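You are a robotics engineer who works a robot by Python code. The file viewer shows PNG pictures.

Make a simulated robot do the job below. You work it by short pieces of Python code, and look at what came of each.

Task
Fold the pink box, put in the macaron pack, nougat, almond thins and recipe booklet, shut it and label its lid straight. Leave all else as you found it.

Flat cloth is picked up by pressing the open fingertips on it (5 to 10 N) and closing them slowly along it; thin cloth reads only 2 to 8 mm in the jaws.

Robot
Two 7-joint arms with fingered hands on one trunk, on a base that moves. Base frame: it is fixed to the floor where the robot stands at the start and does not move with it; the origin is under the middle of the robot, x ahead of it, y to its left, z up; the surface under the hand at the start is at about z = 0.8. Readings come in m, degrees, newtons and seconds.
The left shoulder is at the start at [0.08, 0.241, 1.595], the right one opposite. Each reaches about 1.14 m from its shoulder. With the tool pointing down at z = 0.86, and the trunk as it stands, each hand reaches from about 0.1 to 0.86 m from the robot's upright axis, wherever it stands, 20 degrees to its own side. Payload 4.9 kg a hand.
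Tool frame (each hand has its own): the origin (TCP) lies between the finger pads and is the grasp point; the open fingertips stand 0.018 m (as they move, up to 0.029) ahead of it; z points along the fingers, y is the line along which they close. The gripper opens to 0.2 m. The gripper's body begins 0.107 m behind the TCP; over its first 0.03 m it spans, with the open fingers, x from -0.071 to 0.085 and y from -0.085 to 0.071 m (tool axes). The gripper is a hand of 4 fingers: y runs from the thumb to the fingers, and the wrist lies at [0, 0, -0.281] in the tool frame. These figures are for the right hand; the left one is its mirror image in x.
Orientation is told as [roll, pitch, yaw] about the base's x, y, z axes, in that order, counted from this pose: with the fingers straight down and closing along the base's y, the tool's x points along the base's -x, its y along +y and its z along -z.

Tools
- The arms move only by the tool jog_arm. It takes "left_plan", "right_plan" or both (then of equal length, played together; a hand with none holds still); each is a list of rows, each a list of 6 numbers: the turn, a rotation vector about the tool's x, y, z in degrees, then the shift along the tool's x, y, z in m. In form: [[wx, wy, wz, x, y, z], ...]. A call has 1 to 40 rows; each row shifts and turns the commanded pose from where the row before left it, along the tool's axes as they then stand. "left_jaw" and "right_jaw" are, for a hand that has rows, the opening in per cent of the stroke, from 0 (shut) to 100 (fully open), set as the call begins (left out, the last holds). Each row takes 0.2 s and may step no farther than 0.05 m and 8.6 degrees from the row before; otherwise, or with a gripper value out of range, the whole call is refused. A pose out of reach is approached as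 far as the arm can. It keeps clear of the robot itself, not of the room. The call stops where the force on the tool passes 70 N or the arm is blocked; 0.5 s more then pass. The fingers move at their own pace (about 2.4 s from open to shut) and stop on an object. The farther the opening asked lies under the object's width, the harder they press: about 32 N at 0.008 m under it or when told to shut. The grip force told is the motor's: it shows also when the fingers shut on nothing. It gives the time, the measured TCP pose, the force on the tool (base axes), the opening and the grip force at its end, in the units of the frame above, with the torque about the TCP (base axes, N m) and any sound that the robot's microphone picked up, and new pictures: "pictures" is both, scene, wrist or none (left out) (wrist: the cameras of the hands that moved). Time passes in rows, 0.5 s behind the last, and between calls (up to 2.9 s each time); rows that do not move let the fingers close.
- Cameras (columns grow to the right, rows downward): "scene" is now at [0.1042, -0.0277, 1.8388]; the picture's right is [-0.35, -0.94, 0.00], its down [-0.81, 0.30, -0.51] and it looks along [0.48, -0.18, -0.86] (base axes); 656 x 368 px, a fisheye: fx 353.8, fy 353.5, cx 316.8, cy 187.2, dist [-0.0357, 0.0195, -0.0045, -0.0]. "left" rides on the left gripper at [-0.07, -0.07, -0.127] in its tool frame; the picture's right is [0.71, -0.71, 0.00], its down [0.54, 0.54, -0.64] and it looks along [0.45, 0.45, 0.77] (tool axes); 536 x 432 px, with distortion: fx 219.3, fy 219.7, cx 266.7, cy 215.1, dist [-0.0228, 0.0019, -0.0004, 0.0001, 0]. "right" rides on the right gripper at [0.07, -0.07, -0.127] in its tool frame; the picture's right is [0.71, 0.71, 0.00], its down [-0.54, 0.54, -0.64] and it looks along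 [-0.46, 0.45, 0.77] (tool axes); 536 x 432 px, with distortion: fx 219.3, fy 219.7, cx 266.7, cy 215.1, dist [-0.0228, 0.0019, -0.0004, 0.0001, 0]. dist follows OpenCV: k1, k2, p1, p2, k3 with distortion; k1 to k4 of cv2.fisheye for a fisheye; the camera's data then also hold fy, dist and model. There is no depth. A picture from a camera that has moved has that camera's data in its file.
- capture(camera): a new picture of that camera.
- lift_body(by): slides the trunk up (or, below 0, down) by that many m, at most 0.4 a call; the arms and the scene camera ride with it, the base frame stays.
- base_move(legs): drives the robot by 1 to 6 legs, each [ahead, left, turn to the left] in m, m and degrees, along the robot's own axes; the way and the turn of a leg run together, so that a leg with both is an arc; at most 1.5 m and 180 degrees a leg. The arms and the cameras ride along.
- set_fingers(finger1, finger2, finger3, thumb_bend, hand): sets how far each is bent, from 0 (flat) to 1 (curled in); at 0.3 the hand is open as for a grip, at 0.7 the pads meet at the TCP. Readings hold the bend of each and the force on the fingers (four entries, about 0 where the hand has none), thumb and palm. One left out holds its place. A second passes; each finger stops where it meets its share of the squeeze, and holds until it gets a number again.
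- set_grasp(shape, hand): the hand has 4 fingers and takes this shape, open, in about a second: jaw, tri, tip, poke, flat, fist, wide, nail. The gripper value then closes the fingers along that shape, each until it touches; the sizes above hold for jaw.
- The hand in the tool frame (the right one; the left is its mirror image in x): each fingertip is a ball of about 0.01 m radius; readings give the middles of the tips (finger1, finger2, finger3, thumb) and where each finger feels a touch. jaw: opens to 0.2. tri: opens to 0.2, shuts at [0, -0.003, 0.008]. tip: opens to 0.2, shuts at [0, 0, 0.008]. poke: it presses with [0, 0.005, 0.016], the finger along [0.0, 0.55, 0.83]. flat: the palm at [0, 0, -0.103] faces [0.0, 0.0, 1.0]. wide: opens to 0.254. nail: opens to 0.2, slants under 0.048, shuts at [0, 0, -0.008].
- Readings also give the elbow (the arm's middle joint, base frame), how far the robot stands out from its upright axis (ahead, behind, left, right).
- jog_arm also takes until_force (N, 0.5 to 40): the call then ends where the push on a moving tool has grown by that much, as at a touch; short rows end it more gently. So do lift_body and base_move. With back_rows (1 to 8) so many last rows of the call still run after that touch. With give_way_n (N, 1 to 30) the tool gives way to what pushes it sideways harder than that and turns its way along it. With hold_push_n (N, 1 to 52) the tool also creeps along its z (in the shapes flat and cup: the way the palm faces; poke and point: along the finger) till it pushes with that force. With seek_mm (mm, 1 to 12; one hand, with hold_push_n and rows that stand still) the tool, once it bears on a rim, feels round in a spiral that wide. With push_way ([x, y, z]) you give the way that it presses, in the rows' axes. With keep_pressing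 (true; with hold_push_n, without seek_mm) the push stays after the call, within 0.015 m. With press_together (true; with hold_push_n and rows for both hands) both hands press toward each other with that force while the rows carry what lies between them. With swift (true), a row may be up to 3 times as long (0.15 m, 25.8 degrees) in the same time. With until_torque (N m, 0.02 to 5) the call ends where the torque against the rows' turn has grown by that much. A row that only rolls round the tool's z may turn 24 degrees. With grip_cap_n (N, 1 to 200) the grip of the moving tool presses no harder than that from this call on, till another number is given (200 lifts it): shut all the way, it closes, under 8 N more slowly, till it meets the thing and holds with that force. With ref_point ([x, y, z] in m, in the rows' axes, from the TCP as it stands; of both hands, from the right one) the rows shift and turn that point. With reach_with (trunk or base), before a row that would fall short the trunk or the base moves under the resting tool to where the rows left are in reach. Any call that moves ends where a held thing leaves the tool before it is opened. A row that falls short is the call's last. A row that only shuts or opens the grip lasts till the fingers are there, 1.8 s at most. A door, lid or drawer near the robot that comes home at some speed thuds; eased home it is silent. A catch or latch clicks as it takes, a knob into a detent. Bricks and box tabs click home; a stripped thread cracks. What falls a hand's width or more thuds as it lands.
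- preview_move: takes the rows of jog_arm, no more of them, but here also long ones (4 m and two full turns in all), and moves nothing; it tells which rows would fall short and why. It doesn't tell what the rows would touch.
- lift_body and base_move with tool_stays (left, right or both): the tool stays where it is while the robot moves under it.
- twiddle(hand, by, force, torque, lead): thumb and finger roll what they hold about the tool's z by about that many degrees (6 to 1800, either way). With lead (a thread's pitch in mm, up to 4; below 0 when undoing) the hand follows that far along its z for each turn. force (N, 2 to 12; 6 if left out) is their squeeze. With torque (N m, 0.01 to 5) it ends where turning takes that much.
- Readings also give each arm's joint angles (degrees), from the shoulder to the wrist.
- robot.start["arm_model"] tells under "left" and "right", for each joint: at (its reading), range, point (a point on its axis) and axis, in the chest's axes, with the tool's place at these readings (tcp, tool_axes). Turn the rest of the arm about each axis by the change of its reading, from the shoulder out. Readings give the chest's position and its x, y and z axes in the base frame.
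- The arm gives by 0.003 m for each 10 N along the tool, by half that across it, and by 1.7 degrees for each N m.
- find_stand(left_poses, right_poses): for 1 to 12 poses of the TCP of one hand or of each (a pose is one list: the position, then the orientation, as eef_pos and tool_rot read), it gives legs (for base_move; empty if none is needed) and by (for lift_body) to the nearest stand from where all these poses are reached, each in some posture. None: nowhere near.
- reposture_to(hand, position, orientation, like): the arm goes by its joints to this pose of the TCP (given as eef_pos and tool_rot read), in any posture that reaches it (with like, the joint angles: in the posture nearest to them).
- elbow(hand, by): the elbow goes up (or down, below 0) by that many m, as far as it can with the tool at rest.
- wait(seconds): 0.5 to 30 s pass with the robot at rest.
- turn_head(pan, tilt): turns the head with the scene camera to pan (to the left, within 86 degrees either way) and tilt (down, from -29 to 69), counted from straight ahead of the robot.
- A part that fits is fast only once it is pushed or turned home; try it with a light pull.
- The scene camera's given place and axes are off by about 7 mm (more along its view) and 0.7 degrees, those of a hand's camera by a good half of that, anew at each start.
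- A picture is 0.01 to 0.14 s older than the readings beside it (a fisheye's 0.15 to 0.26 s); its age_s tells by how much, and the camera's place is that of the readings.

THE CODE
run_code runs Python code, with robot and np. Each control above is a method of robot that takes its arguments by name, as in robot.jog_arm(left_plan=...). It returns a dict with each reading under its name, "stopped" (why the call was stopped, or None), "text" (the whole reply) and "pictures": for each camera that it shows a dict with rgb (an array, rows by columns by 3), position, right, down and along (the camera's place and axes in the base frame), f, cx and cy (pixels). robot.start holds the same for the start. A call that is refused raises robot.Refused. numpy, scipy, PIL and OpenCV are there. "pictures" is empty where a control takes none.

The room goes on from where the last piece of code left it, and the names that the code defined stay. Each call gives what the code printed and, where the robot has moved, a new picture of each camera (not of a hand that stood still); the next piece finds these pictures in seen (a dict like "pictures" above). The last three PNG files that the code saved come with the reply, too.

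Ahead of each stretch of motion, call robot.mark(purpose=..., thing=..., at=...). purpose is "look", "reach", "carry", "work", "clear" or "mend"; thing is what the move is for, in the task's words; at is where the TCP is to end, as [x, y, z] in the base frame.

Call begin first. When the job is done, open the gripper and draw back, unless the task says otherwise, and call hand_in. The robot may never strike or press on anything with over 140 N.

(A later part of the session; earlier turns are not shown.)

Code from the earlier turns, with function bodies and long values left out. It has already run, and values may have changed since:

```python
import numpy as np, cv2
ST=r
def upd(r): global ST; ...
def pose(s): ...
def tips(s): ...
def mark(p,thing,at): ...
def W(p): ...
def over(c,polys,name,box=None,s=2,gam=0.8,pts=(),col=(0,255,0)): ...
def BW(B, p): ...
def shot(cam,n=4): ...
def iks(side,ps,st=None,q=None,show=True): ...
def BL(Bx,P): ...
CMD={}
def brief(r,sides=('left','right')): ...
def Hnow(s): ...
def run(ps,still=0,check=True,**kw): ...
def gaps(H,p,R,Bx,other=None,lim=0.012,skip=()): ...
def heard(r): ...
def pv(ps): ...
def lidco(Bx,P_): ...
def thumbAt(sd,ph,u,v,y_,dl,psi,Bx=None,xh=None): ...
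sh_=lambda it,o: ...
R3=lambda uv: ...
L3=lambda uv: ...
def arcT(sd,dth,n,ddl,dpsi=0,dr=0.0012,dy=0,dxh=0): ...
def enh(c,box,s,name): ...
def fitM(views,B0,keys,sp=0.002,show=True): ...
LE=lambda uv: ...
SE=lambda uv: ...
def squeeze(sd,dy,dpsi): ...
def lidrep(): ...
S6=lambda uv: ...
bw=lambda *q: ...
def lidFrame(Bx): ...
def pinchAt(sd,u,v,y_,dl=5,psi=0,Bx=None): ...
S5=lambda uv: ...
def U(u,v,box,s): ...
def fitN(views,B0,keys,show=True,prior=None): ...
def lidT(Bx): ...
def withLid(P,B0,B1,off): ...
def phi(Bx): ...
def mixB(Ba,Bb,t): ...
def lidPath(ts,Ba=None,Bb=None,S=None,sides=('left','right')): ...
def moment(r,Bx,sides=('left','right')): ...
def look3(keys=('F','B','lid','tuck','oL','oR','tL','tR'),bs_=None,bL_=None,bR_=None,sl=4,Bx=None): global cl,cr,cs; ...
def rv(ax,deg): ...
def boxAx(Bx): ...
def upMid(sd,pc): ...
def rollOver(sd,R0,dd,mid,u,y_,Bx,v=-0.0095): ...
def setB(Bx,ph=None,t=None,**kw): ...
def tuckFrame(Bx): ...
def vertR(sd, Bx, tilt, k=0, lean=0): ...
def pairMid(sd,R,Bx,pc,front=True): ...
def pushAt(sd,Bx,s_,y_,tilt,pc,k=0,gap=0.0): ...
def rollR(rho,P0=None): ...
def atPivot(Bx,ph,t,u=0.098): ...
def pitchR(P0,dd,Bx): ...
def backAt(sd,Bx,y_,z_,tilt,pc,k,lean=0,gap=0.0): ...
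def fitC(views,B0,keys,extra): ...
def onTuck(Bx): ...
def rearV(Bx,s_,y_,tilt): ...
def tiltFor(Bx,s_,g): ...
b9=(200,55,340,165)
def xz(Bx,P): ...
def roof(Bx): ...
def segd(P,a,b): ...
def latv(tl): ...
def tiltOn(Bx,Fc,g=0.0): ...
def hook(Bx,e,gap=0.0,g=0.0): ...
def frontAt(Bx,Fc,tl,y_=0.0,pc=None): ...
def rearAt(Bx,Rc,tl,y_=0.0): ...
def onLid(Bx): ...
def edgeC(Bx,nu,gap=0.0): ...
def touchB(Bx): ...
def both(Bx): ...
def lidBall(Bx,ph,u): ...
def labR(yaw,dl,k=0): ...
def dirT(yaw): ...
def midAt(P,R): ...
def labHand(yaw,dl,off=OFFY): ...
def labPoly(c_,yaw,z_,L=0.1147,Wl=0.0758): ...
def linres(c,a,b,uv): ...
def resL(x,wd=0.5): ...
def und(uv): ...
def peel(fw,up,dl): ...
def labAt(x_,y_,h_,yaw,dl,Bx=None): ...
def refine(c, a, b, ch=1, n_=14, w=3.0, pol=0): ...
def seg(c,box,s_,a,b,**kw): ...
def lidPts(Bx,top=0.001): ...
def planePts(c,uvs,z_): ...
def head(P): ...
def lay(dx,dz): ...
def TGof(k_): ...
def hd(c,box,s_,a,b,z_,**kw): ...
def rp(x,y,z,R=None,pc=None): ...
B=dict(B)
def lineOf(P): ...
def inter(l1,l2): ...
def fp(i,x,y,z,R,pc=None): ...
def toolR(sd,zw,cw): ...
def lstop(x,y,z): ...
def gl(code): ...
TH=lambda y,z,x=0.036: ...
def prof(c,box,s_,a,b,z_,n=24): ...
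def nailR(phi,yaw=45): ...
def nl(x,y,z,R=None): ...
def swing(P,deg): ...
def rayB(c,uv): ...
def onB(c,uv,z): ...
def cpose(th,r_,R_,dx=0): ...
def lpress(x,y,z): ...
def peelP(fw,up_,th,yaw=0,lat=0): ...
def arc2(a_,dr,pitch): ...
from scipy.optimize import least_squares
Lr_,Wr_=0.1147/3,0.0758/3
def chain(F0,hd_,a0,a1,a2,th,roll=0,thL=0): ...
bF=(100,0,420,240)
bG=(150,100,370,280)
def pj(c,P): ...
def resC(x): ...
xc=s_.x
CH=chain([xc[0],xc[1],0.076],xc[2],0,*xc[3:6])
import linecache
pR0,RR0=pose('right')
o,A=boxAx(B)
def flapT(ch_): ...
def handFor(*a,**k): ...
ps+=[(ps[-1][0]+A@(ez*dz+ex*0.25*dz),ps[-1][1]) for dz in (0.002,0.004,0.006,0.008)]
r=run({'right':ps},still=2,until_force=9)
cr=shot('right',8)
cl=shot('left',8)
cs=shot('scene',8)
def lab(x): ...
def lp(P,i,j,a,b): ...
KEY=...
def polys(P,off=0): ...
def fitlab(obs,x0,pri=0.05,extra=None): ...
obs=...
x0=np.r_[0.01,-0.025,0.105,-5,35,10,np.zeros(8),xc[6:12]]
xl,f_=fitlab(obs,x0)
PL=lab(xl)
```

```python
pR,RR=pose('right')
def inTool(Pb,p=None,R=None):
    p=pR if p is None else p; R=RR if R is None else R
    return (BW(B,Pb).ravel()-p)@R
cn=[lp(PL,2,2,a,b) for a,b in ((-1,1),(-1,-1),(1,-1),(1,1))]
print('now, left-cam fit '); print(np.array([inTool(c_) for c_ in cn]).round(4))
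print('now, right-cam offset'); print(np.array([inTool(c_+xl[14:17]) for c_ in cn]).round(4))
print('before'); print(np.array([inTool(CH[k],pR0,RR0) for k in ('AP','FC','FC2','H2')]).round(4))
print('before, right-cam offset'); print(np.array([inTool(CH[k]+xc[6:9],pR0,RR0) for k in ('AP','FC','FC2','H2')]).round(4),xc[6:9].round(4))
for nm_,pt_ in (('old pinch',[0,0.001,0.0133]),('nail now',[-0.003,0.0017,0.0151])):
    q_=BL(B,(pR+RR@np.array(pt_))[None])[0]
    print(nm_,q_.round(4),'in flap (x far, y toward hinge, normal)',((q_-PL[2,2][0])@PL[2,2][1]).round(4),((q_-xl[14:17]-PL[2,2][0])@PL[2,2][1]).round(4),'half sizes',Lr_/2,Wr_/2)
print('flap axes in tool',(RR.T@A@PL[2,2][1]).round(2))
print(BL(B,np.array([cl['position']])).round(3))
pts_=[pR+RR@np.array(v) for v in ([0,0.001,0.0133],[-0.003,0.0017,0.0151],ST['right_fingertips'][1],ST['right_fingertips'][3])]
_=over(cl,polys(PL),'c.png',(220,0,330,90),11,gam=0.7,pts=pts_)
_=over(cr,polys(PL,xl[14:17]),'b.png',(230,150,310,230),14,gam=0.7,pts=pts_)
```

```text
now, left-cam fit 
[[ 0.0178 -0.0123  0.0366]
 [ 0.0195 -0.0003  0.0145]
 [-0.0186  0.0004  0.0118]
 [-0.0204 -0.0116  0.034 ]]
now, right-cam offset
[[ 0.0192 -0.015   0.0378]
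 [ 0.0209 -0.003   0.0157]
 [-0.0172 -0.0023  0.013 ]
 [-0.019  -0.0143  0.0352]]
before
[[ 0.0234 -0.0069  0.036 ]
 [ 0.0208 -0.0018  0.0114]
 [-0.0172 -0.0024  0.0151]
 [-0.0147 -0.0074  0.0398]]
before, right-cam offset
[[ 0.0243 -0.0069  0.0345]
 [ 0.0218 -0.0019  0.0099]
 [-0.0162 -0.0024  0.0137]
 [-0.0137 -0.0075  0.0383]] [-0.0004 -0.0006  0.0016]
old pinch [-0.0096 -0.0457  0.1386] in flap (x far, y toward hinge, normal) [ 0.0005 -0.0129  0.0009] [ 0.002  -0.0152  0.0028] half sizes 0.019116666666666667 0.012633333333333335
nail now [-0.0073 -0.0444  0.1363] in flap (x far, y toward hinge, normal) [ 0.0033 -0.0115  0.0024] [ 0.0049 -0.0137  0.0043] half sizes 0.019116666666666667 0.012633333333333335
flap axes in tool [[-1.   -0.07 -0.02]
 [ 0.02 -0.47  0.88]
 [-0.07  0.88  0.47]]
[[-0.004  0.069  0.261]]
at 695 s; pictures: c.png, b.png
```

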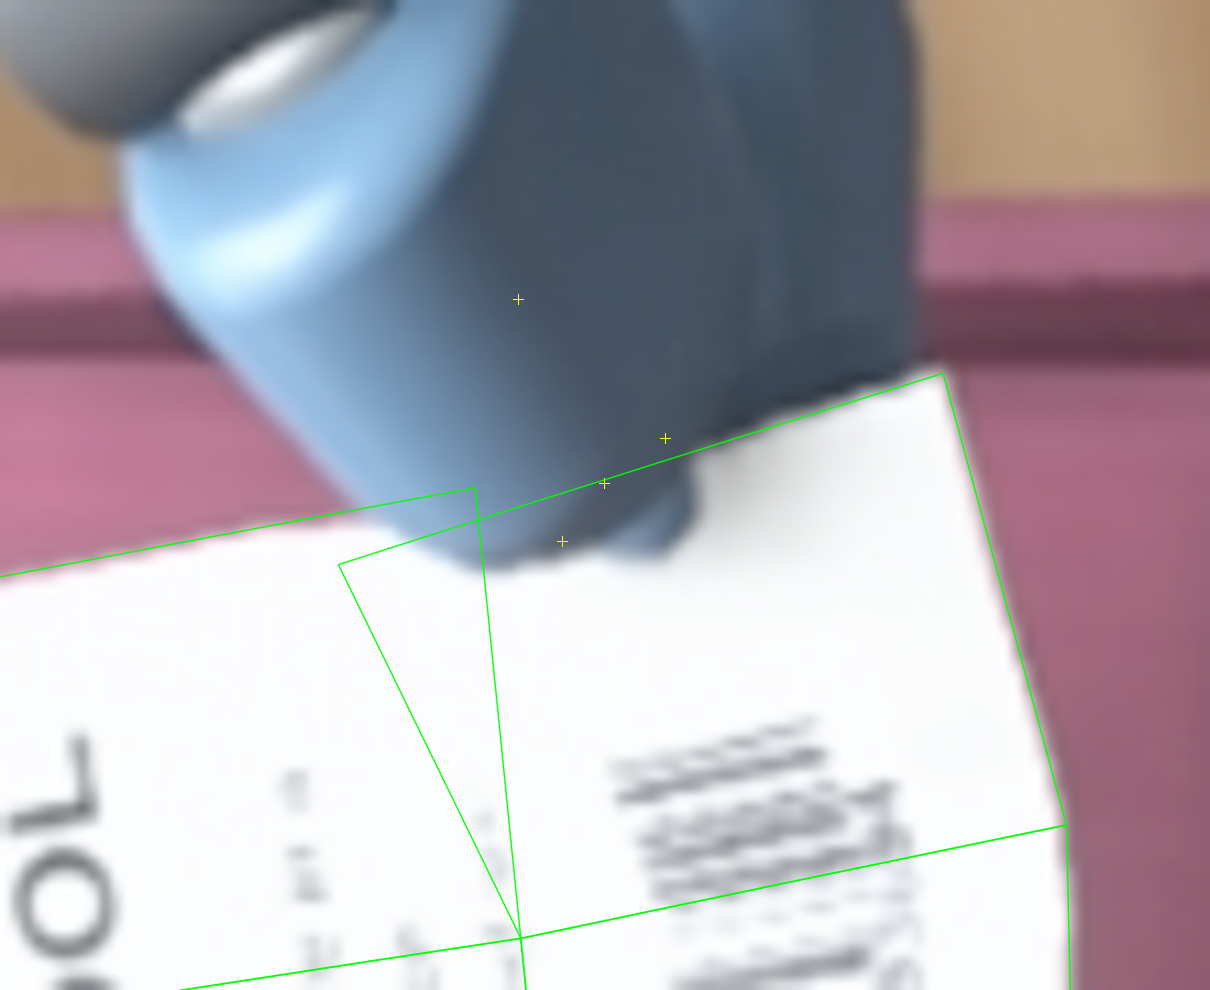

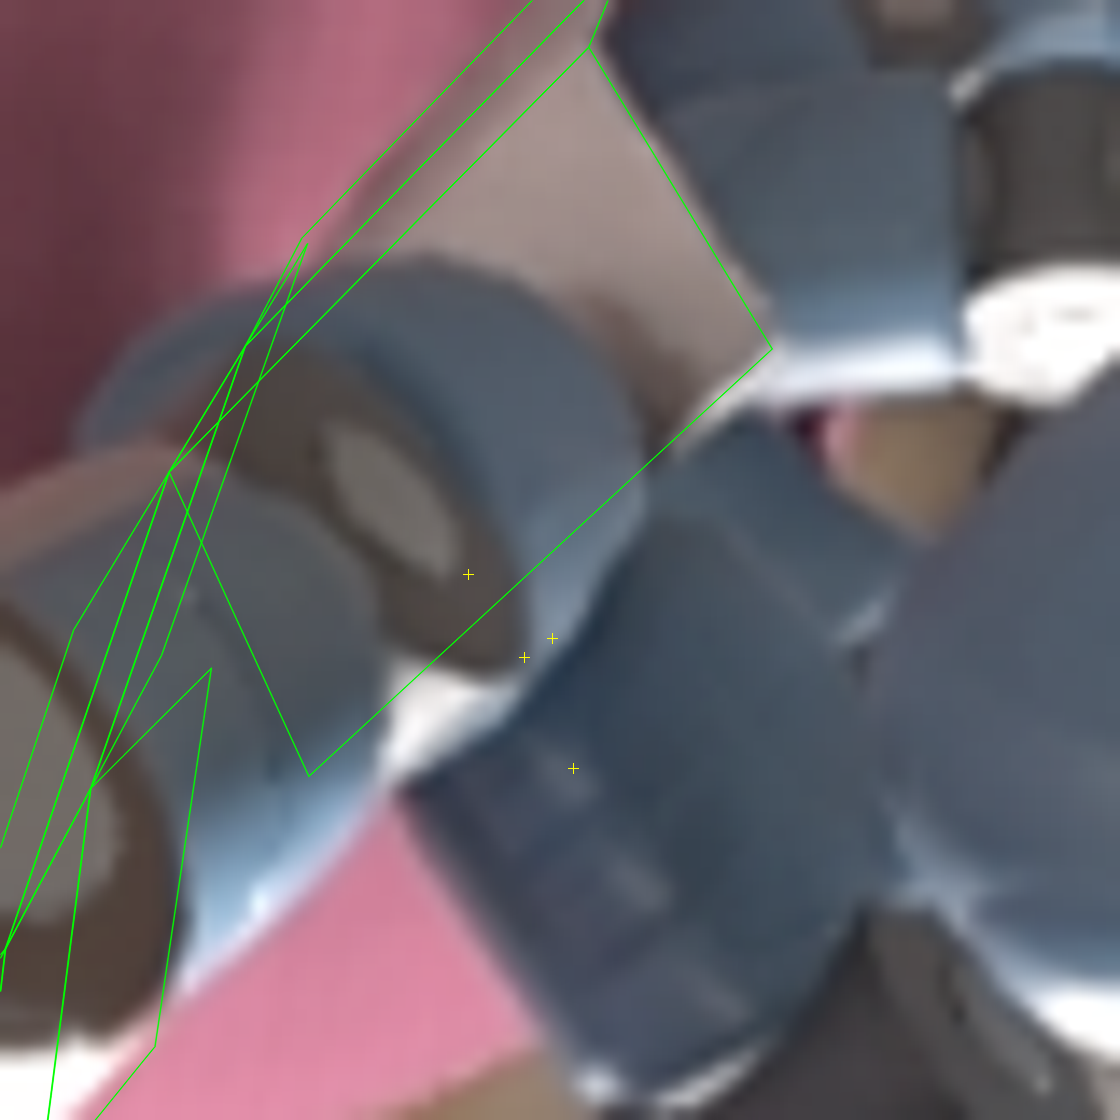

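```python
CMD.clear()
mark('mend','label',pose('right')[0])
r=upd(robot.jog_arm(right_plan=[[0.]*6],grip_cap_n=22))
r=upd(robot.set_fingers(finger2=0.80,hand='right')); brief(r,('right','left')); print(r['right_fingertips'],r['right_bend'],r['right_finger_force'],r.get('right_touch'))
cr=shot('right'); cl=shot('left')
_=over(cr,polys(PL,xl[14:17]),'b.png',bG,5)
_=over(cl,polys(PL),'c.png',bF,4)
```

```text
t 697.4 stopped: None
  right [ 0.1503 -0.1699  0.1498] F(table) [-0.  -0.1  0. ] w 0.0455 ff [0.1, 0.1, 0.0, 0.1, 0.0, 0.0] q [48, 75, -110, 95, 129, -47, -37]
  left [ 0.1733 -0.0644  0.1027] F(table) [-2.4 -0.2  6.4] w 0.008 ff [0.1, 5.2, 0.1, 0.1, 0.0, 0.0] q [45, 81, -118, 91, 132, -42, 53]
    left_touch : [None, [0.0069, 0.0239, 0.015], None, None]
[[0.0341, 0.0003, -0.0381], [-0.001, 0.0044, 0.0044], [-0.0348, -0.0005, -0.0381], [0.0005, -0.0062, 0.0119]] [0.75, 0.72, 0.75, 0.8] 0.1 None
at 697 s; pictures: scene, b.png, c.png
```

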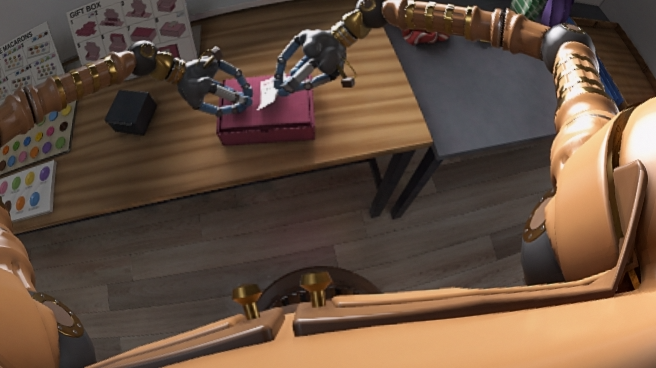

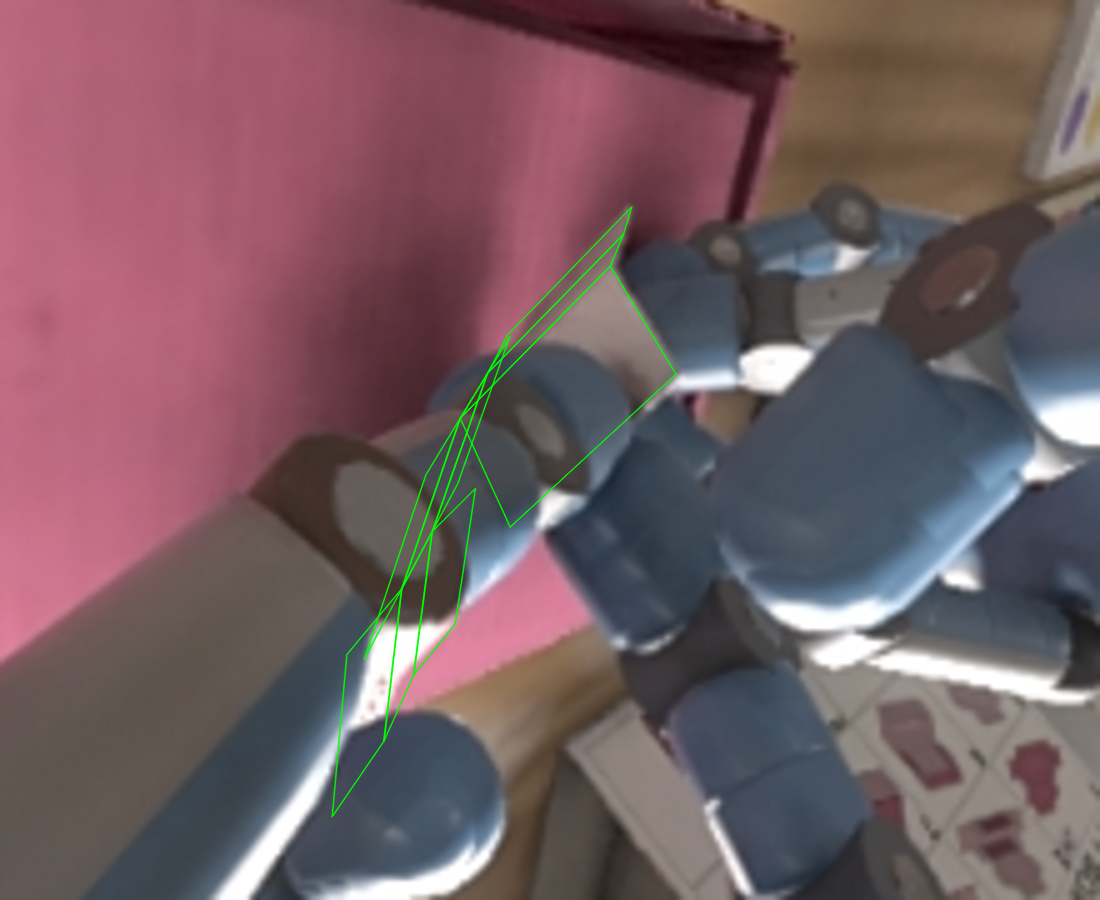

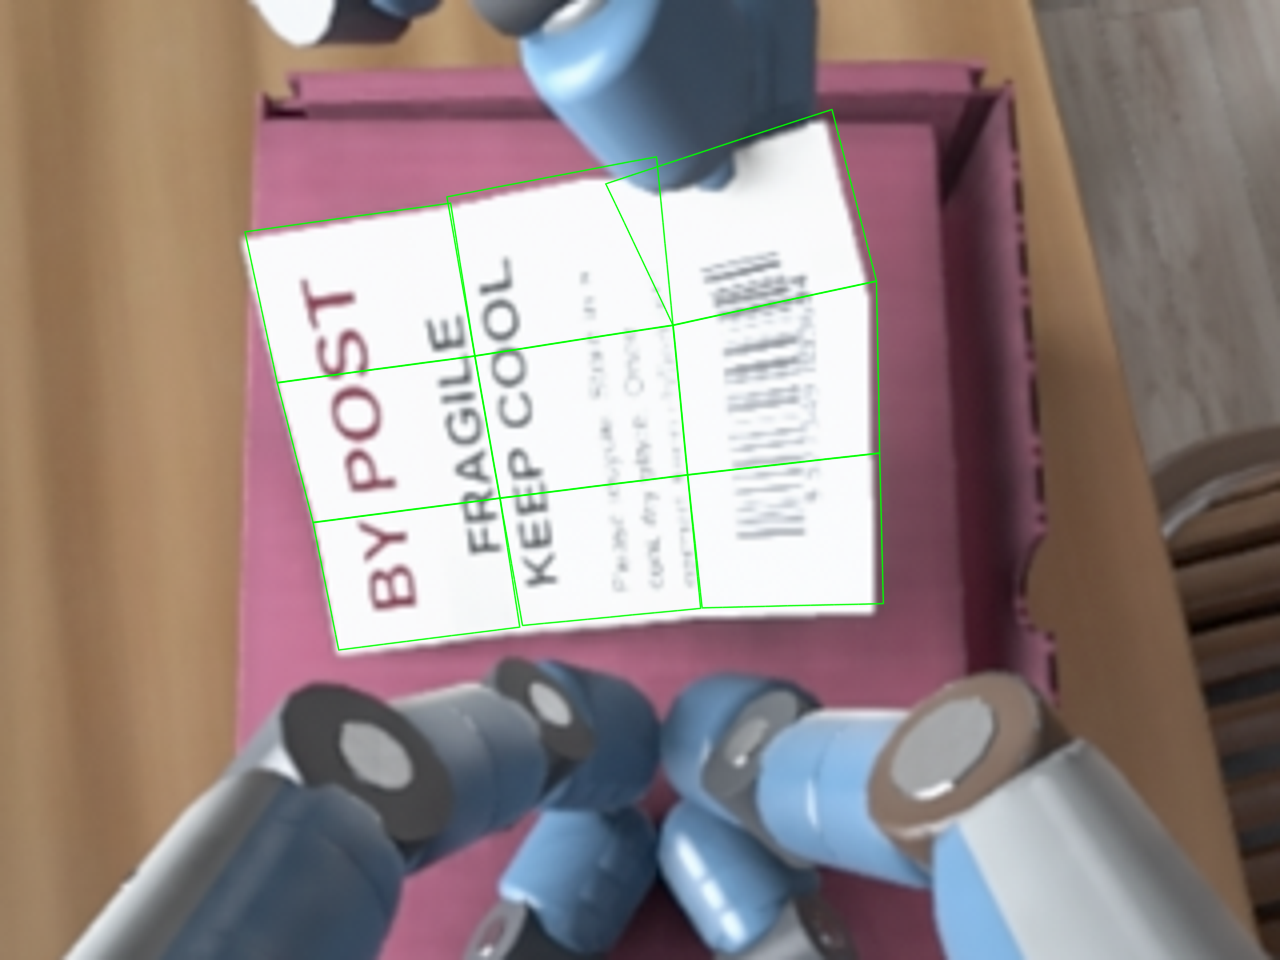

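```python
print(r['text'])
r=upd(robot.wait(seconds=2.0)); brief(r,('right','left')); print(r['right_fingertips'],r['right_bend'],r['right_finger_force'],r.get('right_touch'))
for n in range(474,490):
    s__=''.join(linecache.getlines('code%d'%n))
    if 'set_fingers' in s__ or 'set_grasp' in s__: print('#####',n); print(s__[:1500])
```

```text
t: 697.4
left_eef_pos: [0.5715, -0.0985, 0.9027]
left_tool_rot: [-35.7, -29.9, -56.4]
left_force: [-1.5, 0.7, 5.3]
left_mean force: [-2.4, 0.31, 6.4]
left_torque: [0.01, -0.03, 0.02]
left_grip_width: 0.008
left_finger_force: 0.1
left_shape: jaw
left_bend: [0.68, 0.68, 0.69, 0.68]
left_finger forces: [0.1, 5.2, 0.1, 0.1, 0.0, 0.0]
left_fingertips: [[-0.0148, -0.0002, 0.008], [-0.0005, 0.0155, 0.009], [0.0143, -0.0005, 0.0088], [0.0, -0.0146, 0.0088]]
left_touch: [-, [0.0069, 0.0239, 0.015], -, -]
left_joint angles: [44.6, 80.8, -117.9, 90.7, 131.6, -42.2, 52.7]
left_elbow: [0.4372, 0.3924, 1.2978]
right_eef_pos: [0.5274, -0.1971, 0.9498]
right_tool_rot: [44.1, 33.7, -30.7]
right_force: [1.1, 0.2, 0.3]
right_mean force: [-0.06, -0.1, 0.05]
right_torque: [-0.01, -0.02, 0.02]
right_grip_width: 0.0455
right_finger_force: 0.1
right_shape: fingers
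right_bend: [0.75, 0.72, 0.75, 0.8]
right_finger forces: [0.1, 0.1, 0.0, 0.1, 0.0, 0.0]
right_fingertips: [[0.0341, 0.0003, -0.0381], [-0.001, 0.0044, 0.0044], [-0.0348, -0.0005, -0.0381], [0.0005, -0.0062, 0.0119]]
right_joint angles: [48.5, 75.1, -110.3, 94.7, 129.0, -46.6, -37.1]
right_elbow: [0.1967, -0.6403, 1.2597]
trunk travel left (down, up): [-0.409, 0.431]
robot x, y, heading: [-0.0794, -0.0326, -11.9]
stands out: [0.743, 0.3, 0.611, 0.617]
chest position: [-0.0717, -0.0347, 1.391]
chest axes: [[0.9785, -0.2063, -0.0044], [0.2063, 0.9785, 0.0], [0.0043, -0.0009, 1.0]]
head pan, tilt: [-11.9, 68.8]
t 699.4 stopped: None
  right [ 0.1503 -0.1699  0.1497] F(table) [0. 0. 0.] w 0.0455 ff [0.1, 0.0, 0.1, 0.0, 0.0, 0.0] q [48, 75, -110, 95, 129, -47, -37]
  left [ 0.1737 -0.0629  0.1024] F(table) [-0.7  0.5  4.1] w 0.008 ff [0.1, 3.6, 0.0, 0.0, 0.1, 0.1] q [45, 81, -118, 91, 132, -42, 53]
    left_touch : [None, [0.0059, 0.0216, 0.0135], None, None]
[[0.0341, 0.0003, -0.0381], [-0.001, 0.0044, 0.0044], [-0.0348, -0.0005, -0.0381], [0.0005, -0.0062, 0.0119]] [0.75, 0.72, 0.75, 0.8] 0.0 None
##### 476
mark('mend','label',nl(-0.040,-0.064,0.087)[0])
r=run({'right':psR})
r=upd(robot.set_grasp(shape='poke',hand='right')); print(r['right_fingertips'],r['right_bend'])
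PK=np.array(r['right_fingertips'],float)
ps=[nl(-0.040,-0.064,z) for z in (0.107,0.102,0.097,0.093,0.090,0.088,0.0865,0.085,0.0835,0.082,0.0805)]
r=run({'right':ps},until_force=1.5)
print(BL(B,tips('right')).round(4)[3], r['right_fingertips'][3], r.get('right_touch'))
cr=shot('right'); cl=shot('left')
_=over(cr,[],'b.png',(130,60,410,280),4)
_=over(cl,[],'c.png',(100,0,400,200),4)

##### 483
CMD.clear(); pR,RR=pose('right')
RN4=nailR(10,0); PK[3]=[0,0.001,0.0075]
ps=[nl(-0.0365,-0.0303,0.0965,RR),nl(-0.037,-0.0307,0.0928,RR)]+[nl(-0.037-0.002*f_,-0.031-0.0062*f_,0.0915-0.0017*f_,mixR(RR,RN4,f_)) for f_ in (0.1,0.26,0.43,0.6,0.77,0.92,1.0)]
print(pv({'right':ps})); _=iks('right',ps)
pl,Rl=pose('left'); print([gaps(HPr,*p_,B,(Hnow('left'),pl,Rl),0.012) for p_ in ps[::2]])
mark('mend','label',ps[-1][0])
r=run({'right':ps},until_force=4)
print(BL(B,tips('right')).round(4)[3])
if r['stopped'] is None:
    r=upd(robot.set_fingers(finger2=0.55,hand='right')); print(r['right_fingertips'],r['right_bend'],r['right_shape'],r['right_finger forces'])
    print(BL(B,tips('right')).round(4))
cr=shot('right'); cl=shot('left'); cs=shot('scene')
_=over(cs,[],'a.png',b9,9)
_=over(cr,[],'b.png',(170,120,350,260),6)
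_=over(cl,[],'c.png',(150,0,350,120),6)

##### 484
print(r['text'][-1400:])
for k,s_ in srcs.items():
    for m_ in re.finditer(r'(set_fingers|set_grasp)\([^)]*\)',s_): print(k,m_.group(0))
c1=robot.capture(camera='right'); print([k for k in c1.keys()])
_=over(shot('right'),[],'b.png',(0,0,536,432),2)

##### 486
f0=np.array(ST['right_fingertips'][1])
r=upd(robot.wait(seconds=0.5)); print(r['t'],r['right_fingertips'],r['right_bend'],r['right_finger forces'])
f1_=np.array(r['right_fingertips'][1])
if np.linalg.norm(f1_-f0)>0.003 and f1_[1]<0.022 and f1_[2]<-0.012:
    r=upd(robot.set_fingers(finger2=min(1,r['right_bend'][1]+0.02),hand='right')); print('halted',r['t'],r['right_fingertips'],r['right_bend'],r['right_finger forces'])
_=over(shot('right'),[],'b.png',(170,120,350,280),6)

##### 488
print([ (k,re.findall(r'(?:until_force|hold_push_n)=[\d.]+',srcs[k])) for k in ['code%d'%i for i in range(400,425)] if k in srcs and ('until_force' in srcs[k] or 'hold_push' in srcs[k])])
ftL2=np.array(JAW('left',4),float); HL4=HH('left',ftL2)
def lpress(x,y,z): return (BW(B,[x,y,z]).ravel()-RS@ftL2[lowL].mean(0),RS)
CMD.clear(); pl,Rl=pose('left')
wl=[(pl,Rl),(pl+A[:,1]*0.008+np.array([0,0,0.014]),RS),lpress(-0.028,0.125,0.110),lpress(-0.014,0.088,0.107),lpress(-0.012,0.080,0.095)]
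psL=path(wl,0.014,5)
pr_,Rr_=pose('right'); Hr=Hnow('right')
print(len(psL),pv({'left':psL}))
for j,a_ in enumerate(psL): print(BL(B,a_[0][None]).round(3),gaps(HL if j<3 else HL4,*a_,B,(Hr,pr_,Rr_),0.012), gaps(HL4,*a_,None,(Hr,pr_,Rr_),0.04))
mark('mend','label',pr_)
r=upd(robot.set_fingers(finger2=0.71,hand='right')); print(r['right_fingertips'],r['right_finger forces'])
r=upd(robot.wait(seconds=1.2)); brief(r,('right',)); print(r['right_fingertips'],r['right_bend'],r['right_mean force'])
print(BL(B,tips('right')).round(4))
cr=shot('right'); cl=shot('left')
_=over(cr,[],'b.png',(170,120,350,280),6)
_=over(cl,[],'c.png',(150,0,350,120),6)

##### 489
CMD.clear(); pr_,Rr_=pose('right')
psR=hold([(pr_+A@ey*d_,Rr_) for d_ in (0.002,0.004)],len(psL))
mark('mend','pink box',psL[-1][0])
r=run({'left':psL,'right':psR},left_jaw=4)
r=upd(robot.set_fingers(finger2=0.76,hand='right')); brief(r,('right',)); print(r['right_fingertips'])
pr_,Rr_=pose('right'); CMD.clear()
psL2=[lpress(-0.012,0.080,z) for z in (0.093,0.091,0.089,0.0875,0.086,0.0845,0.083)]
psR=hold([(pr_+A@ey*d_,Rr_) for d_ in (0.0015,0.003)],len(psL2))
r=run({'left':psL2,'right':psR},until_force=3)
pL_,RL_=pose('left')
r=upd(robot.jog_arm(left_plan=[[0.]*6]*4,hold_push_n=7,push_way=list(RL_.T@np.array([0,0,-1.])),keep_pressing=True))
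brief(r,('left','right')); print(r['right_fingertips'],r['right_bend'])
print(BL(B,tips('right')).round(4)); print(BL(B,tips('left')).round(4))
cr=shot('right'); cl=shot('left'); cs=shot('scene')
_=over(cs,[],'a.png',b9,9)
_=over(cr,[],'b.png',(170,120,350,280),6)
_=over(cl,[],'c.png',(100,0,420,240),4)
at 699 s; pictures: scene
```

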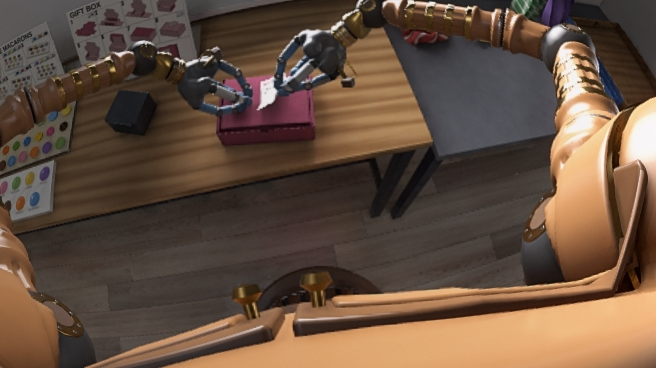

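```python
cl=shot('left',8); cr=shot('right',8); cs=shot('scene',8)
_=over(cl,[],'c.png',bF,4)
print('lid far',hd(cl,bF,4,(258,130),(241,700),0.0775,ch=2),'lid front',hd(cl,bF,4,(940,140),(966,660),0.075,ch=0),'lid right',hd(cl,bF,4,(310,120),(540,121),0.075,ch=0),hd(cl,bF,4,(830,123),(925,124),0.075,ch=0))
def edgeP(c,box,s__,a,b,z_,n=20,ch=1):
    uv=refine(c,U(*a,box,s__),U(*b,box,s__),ch=ch,n_=n); P=planePts(c,uv,z_); return BL(B,np.array([W(p) for p in P]))
Q=edgeP(cl,bF,4,(350,652),(865,610),0.0785,26); print(Q[:,:2].round(4).T)
```

```text
lid far ((np.float64(-8.7), 0.19), array([ 0.2471, -0.1766,  0.0775])) lid front ((np.float64(-8.51), 0.14), array([ 0.0906, -0.1539,  0.075 ])) lid right ((np.float64(-10.76), 0.04), array([ 0.1979, -0.2433,  0.075 ])) ((np.float64(-9.96), 0.07), array([ 0.0939, -0.2238,  0.075 ]))
[[ 0.0652  0.0608  0.0564  0.0519  0.0475  0.0431  0.0387  0.0343  0.0298
   0.0254  0.021   0.0165  0.0121  0.0077  0.0033 -0.0012 -0.0056 -0.01
  -0.0145 -0.0189 -0.0234 -0.0278 -0.0323 -0.0368 -0.0412 -0.0457]
 [ 0.0085  0.0082  0.0076  0.0072  0.0067  0.0061  0.0058  0.0052  0.0046
   0.0044  0.004   0.0037  0.0036  0.0031  0.0028  0.0023  0.002   0.0016
   0.0013  0.0013  0.0014  0.0014  0.0014  0.0015  0.0015  0.0012]]
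at 699 s; pictures: c.png
```

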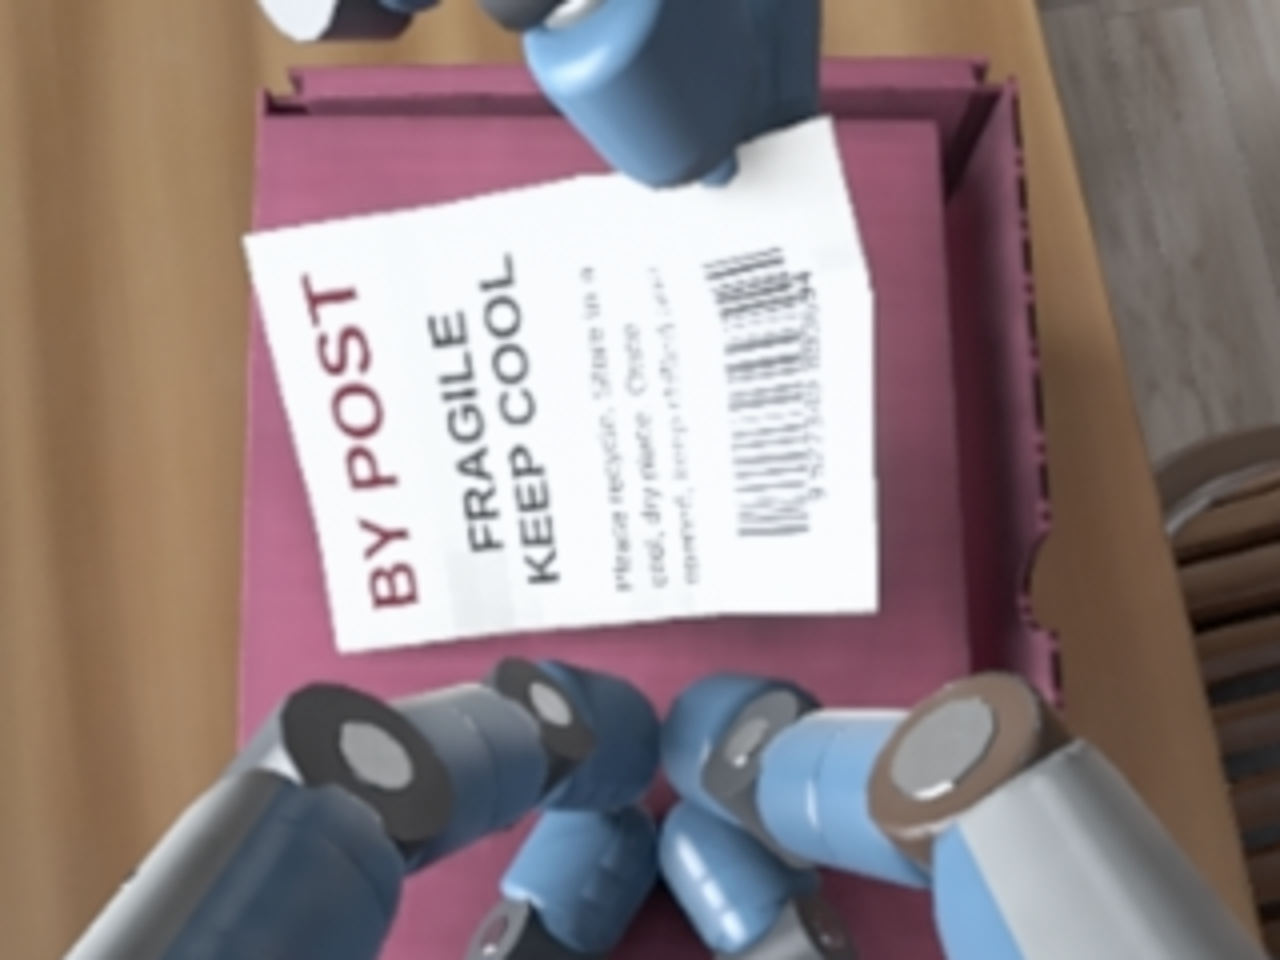

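```python
CMD.clear(); pG0,RG0=pose('right'); GT=np.array([0,0.0003,0.013])
xs0=xl[:14].copy(); xs1=np.zeros(14); xs1[13]=58
def labAt(s,h,anc,x0_=None,x1_=None):
    x0_=xs0 if x0_ is None else x0_; x1_=xs1 if x1_ is None else x1_
    x=x0_*(1-s)+x1_*s; x[:3]=0; x[3]=0
    P=lab(x); e=lp(P,*KEY['FL'])-lp(P,0,0,-1,1); x[3]=h-np.degrees(np.arctan2(e[1],e[0]))
    P=lab(x); x[:3]=np.array(anc)-lp(P,0,0,-1,1); return lab(x)
ANC=np.array([0.028,0.0046,0.0765]); h0=5.9
P0_=labAt(0,h0,ANC); g0=lp(P0_,2,2,0.05,-1); gw0=pG0+RG0@GT
print(g0.round(4),BL(B,gw0[None]).round(4))
def guide(s,h,anc=ANC,rho=None,d=(0,0,0)):
    P=labAt(s,h,anc); rho=16*s if rho is None else rho
    Rf=A@P[2,2][1]; R_=rv(Rf[:,0],-rho)@Rf@(A@P0_[2,2][1]).T@RG0
    return (gw0+A@(lp(P,2,2,0.05,-1)-g0+np.array(d))-R_@GT,R_)
Hr=Hnow('right'); Hl=Hnow('left'); pl,Rl=pose('left')
for s in (0,0.15,0.3,0.5,0.7,0.85,1):
    p_=guide(s,0.6 if s else h0); P=labAt(s,0.6 if s else h0,ANC)
    print(s,BL(B,(p_[0]+p_[1]@GT)[None]).round(4),(A.T@p_[1][:,2]).round(2),(A.T@p_[1][:,0]).round(2),'flap dir in tool',(p_[1].T@A@P[2,2][1][:,1]).round(2),gaps(Hr,*p_,B,(Hl,pl,Rl),0.015),lp(P,*KEY['FL']).round(4))
ps=[guide(0.15*f,h0-5.8*f,ANC+np.array([-0.0008,0.0006,0])*f) for f in (0.08,0.22,0.4,0.6,0.78,0.92,1.0)]
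print(pv({'right':ps+[guide(s,0.6) for s in np.arange(0.3,1.01,0.1)]})); _=iks('right',ps+[guide(s,0.6) for s in np.arange(0.3,1.01,0.1)])
```

```text
[-0.0091 -0.0471  0.1342] [[-0.0098 -0.0461  0.1381]]
0 [[-0.0098 -0.0461  0.1381]] [-0.28  0.75 -0.6 ] [-0.82  0.14  0.55] flap dir in tool [-0.07 -0.47  0.88] {} [0.066  0.0085 0.0756]
0.15 [[-0.0165 -0.0461  0.1337]] [-0.23  0.76 -0.61] [-0.85  0.15  0.51] flap dir in tool [-0.07 -0.44  0.9 ] {} [0.0662 0.005  0.0757]
0.3 [[-0.0186 -0.0495  0.129 ]] [-0.24  0.75 -0.62] [-0.89  0.09  0.44] flap dir in tool [-0.07 -0.4   0.91] {} [0.0662 0.005  0.0758]
0.5 [[-0.0215 -0.0533  0.122 ]] [-0.23  0.73 -0.65] [-0.94  0.02  0.35] flap dir in tool [-0.07 -0.35  0.94] {} [0.0662 0.005  0.076 ]
0.7 [[-0.0243 -0.0563  0.1143]] [-0.19  0.71 -0.68] [-0.97 -0.02  0.24] flap dir in tool [-0.07 -0.29  0.95] {} [0.0662 0.005  0.0762]
0.85 [[-0.0264 -0.0579  0.1082]] [-0.14  0.7  -0.7 ] [-0.99 -0.04  0.15] flap dir in tool [-0.07 -0.25  0.96] {} [0.0662 0.005  0.0763]
1 [[-0.0284 -0.0589  0.1019]] [-0.08  0.7  -0.71] [-1.   -0.05  0.06] flap dir in tool [-0.07 -0.21  0.97] {'lid:th': 10} [0.0662 0.005  0.0765]
every row is in reach
right ik [  51.   79. -118.  106.  106.  -30.  -45.] err 0.0002
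at 699 s; pictures: scene
```

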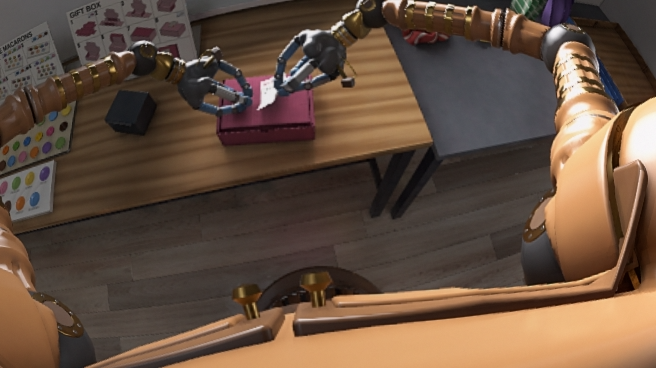

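```python
mark('mend','label',guide(1,0.6)[0])
r=run({'right':ps})
def look():
    global cl,cr,cs
    cl=shot('left',8); cr=shot('right',8); cs=shot('scene',8)
    _=over(cs,[],'a.png',b9,9); _=over(cr,[],'b.png',bG,5); _=over(cl,[],'c.png',bF,4)
look(); brief(r,('left',)); print(r['right_fingertips'])
```

```text
err right [-0.7  0.7 -0.1] 0.2
t 701.3 stopped: None
  right [ 0.1412 -0.167   0.1453] F(table) [ 0.5 -0.2  0.3] w 0.0455 ff [0.1, 0.0, 0.0, 0.0, 0.0, 0.1] q [50, 75, -112, 99, 125, -42, -36]
    left_touch : [None, [0.0059, 0.0203, 0.0142], None, None]
t 701.3 stopped: None
  left [ 0.1742 -0.0626  0.1022] F(table) [0.1 0.2 3.5] w 0.0077 ff [0.1, 3.1, 0.1, 0.0, 0.0, 0.0] q [45, 81, -118, 91, 132, -42, 53]
    left_touch : [None, [0.0059, 0.0203, 0.0142], None, None]
[[0.0341, 0.0003, -0.0381], [-0.001, 0.0044, 0.0044], [-0.0348, -0.0005, -0.0381], [0.0005, -0.0062, 0.0119]]
at 701 s; pictures: scene, right, a.png, b.png, c.png
```

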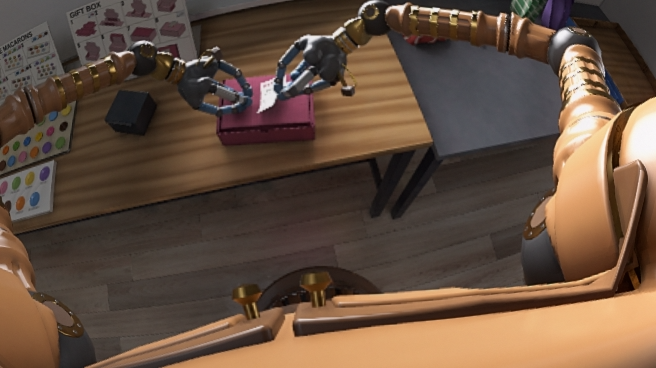

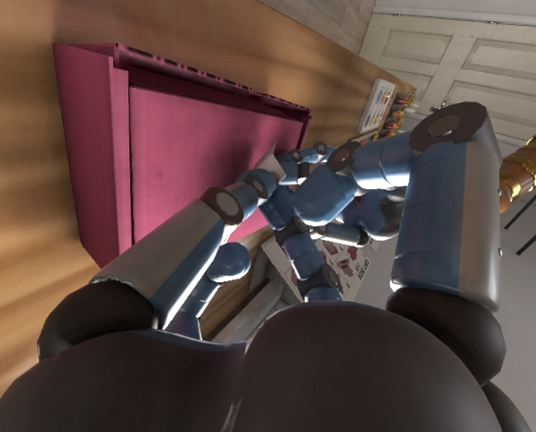

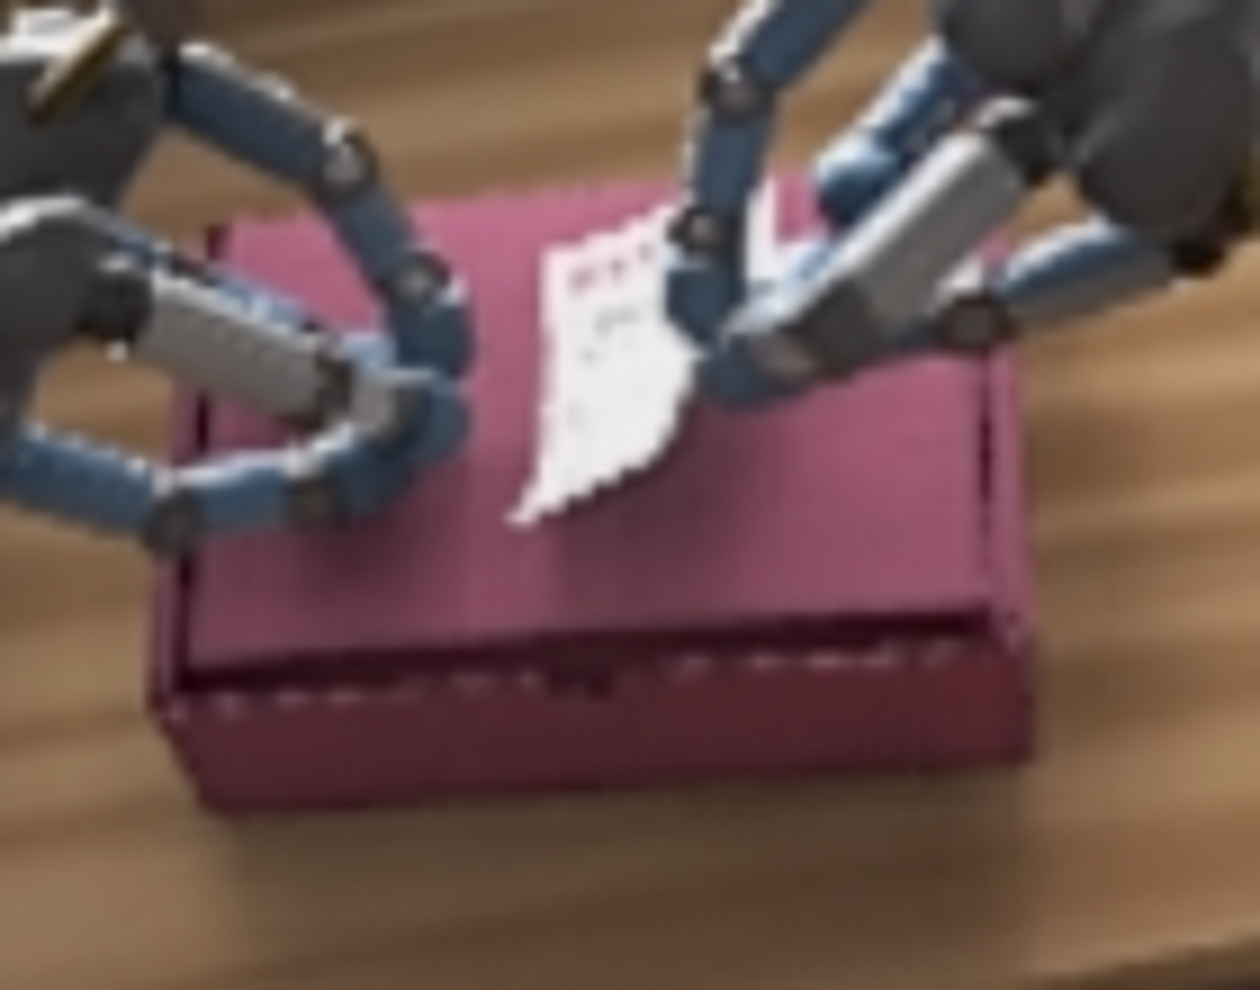

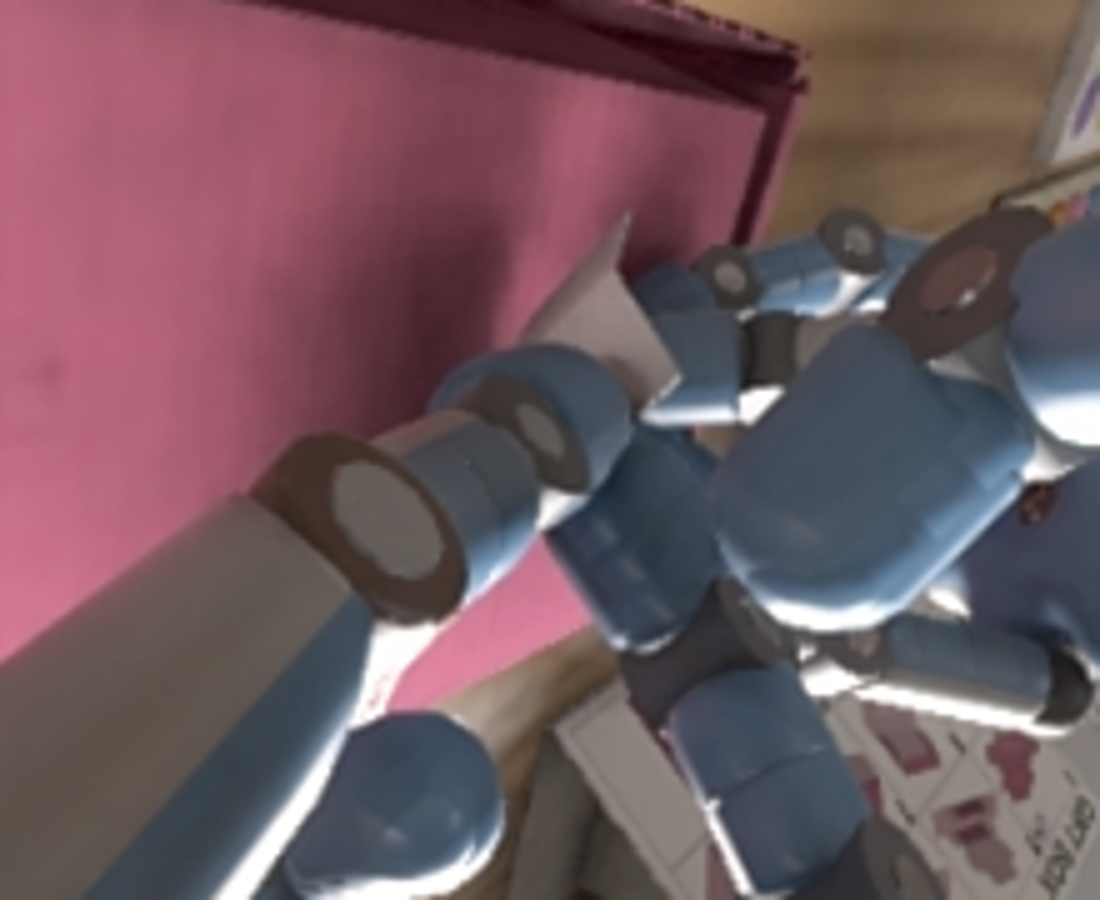

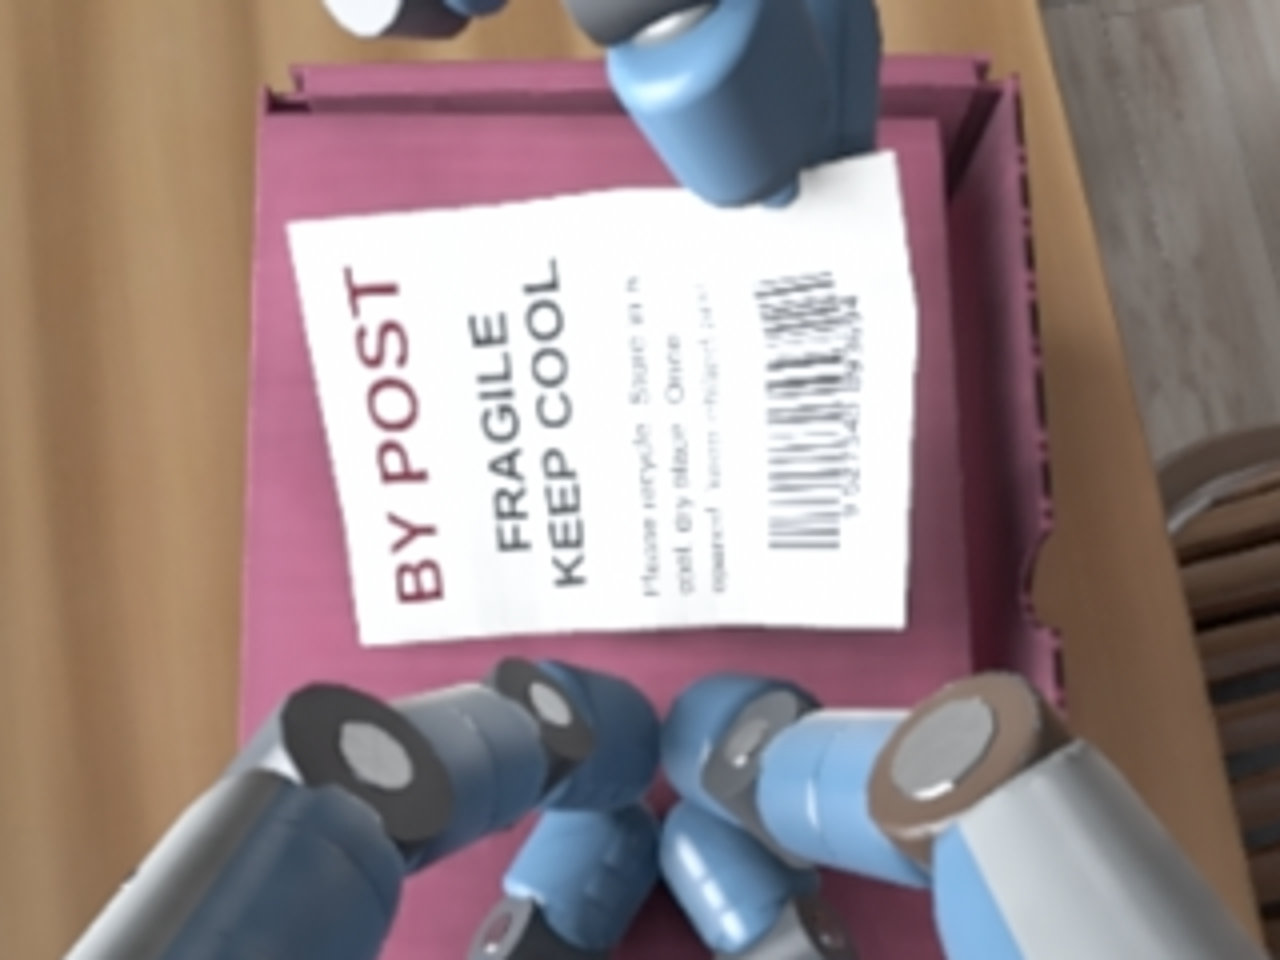

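```python
Q=edgeP(cl,bF,4,(372,643),(895,627),0.0785,26); print(Q[:,:2].round(4).T)
def hQ(Q): 
    m,dv=lineOf(Q); return round(float(np.degrees(np.arctan(dv[1]/dv[0]))),2)
print([hQ(Q[a:b]) for a,b in ((0,8),(9,17),(18,26))])
obs=[(cl,bF,4,dict(FL=(361,645),FR=(287,223),NL=(905,628),NR=(893,150),AP=(915,310)),1,None),
     (cr,bG,5,dict(NL=(628,212),AP=(614,268),NR=(681,380)),1,14),
     (cs,b9,9,dict(FL=(543,250),NL=(503,521),AP=(668,455),NR=(700,358)),0.7,17)]
def onlid(x,P): return [1500*(min(lp(P,*KEY['FL'])[2],lp(P,0,0,-1,1)[2],lp(P,*KEY['L1'])[2],lp(P,*KEY['L2'])[2])-0.0785)]
xl2,f_=fitlab(obs,xl,extra=onlid); print(xl2.round(4)); print(f_.round(1))
PL=lab(xl2); print({k:lp(PL,*v).round(4).tolist() for k,v in KEY.items()})
pR,RR=pose('right'); print(np.array([inTool(lp(PL,2,2,a,b)) for a,b in ((-1,1),(-1,-1),(1,-1),(1,1))]).round(4))
_=over(cl,polys(PL),'c.png',bF,4)
```

```text
[[ 0.0608  0.0563  0.0518  0.0473  0.0428  0.0383  0.0338  0.0293  0.0248
   0.0204  0.0159  0.0114  0.0069  0.0024 -0.0021 -0.0066 -0.011  -0.0155
  -0.02   -0.0245 -0.029  -0.0335 -0.038  -0.0425 -0.047  -0.0515]
 [ 0.0078  0.0075  0.0071  0.007   0.0065  0.0063  0.0058  0.0056  0.0056
   0.0053  0.005   0.005   0.005   0.005   0.0044  0.0043  0.0043  0.0042
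   0.0043  0.0044  0.0045  0.0046  0.0048  0.0048  0.0051  0.0054]]
[4.01, 1.87, -1.89]
[ 0.0071 -0.0281  0.0959  3.8207 29.5816  8.2389  8.2045 22.745   9.0989
  9.1378 -0.8106 -6.8372 -0.     41.5221 -0.0016 -0.0009 -0.002  -0.0042
 -0.0022  0.0042]
[-0.1 -0.2 -0.2  0.1  0.  -1.1 -0.1 -0.1  0.6  1.   0.8 -0.2 -0.2  0.6
 -0.2 -0.2  0.4 -0.2  0.9 -0.1 -0.3 -0.6 -0.9  0.9  0.4  1.1  0.5  0.5
 -0.  -0.3 -0.   0.4 -0.7 -0.4 -0.8 -0.2 -0.1  0.3 -0.1]
{'FL': [0.0619, 0.0089, 0.0784], 'FR': [0.0665, -0.0599, 0.1095], 'NL': [-0.0476, 0.0122, 0.0964], 'NR': [-0.0353, -0.0403, 0.1435], 'AP': [-0.0445, -0.0315, 0.1216], 'AL': [-0.046, -0.0096, 0.1092], 'L1': [0.0243, 0.0064, 0.0784], 'L2': [-0.0136, 0.0066, 0.0832], 'R1': [0.0283, -0.0611, 0.1122], 'R2': [-0.0097, -0.0609, 0.117]}
[[ 0.018  -0.0111  0.0361]
 [ 0.0198  0.0011  0.014 ]
 [-0.0183  0.0018  0.0112]
 [-0.0202 -0.0104  0.0333]]
at 701 s; pictures: c.png
```

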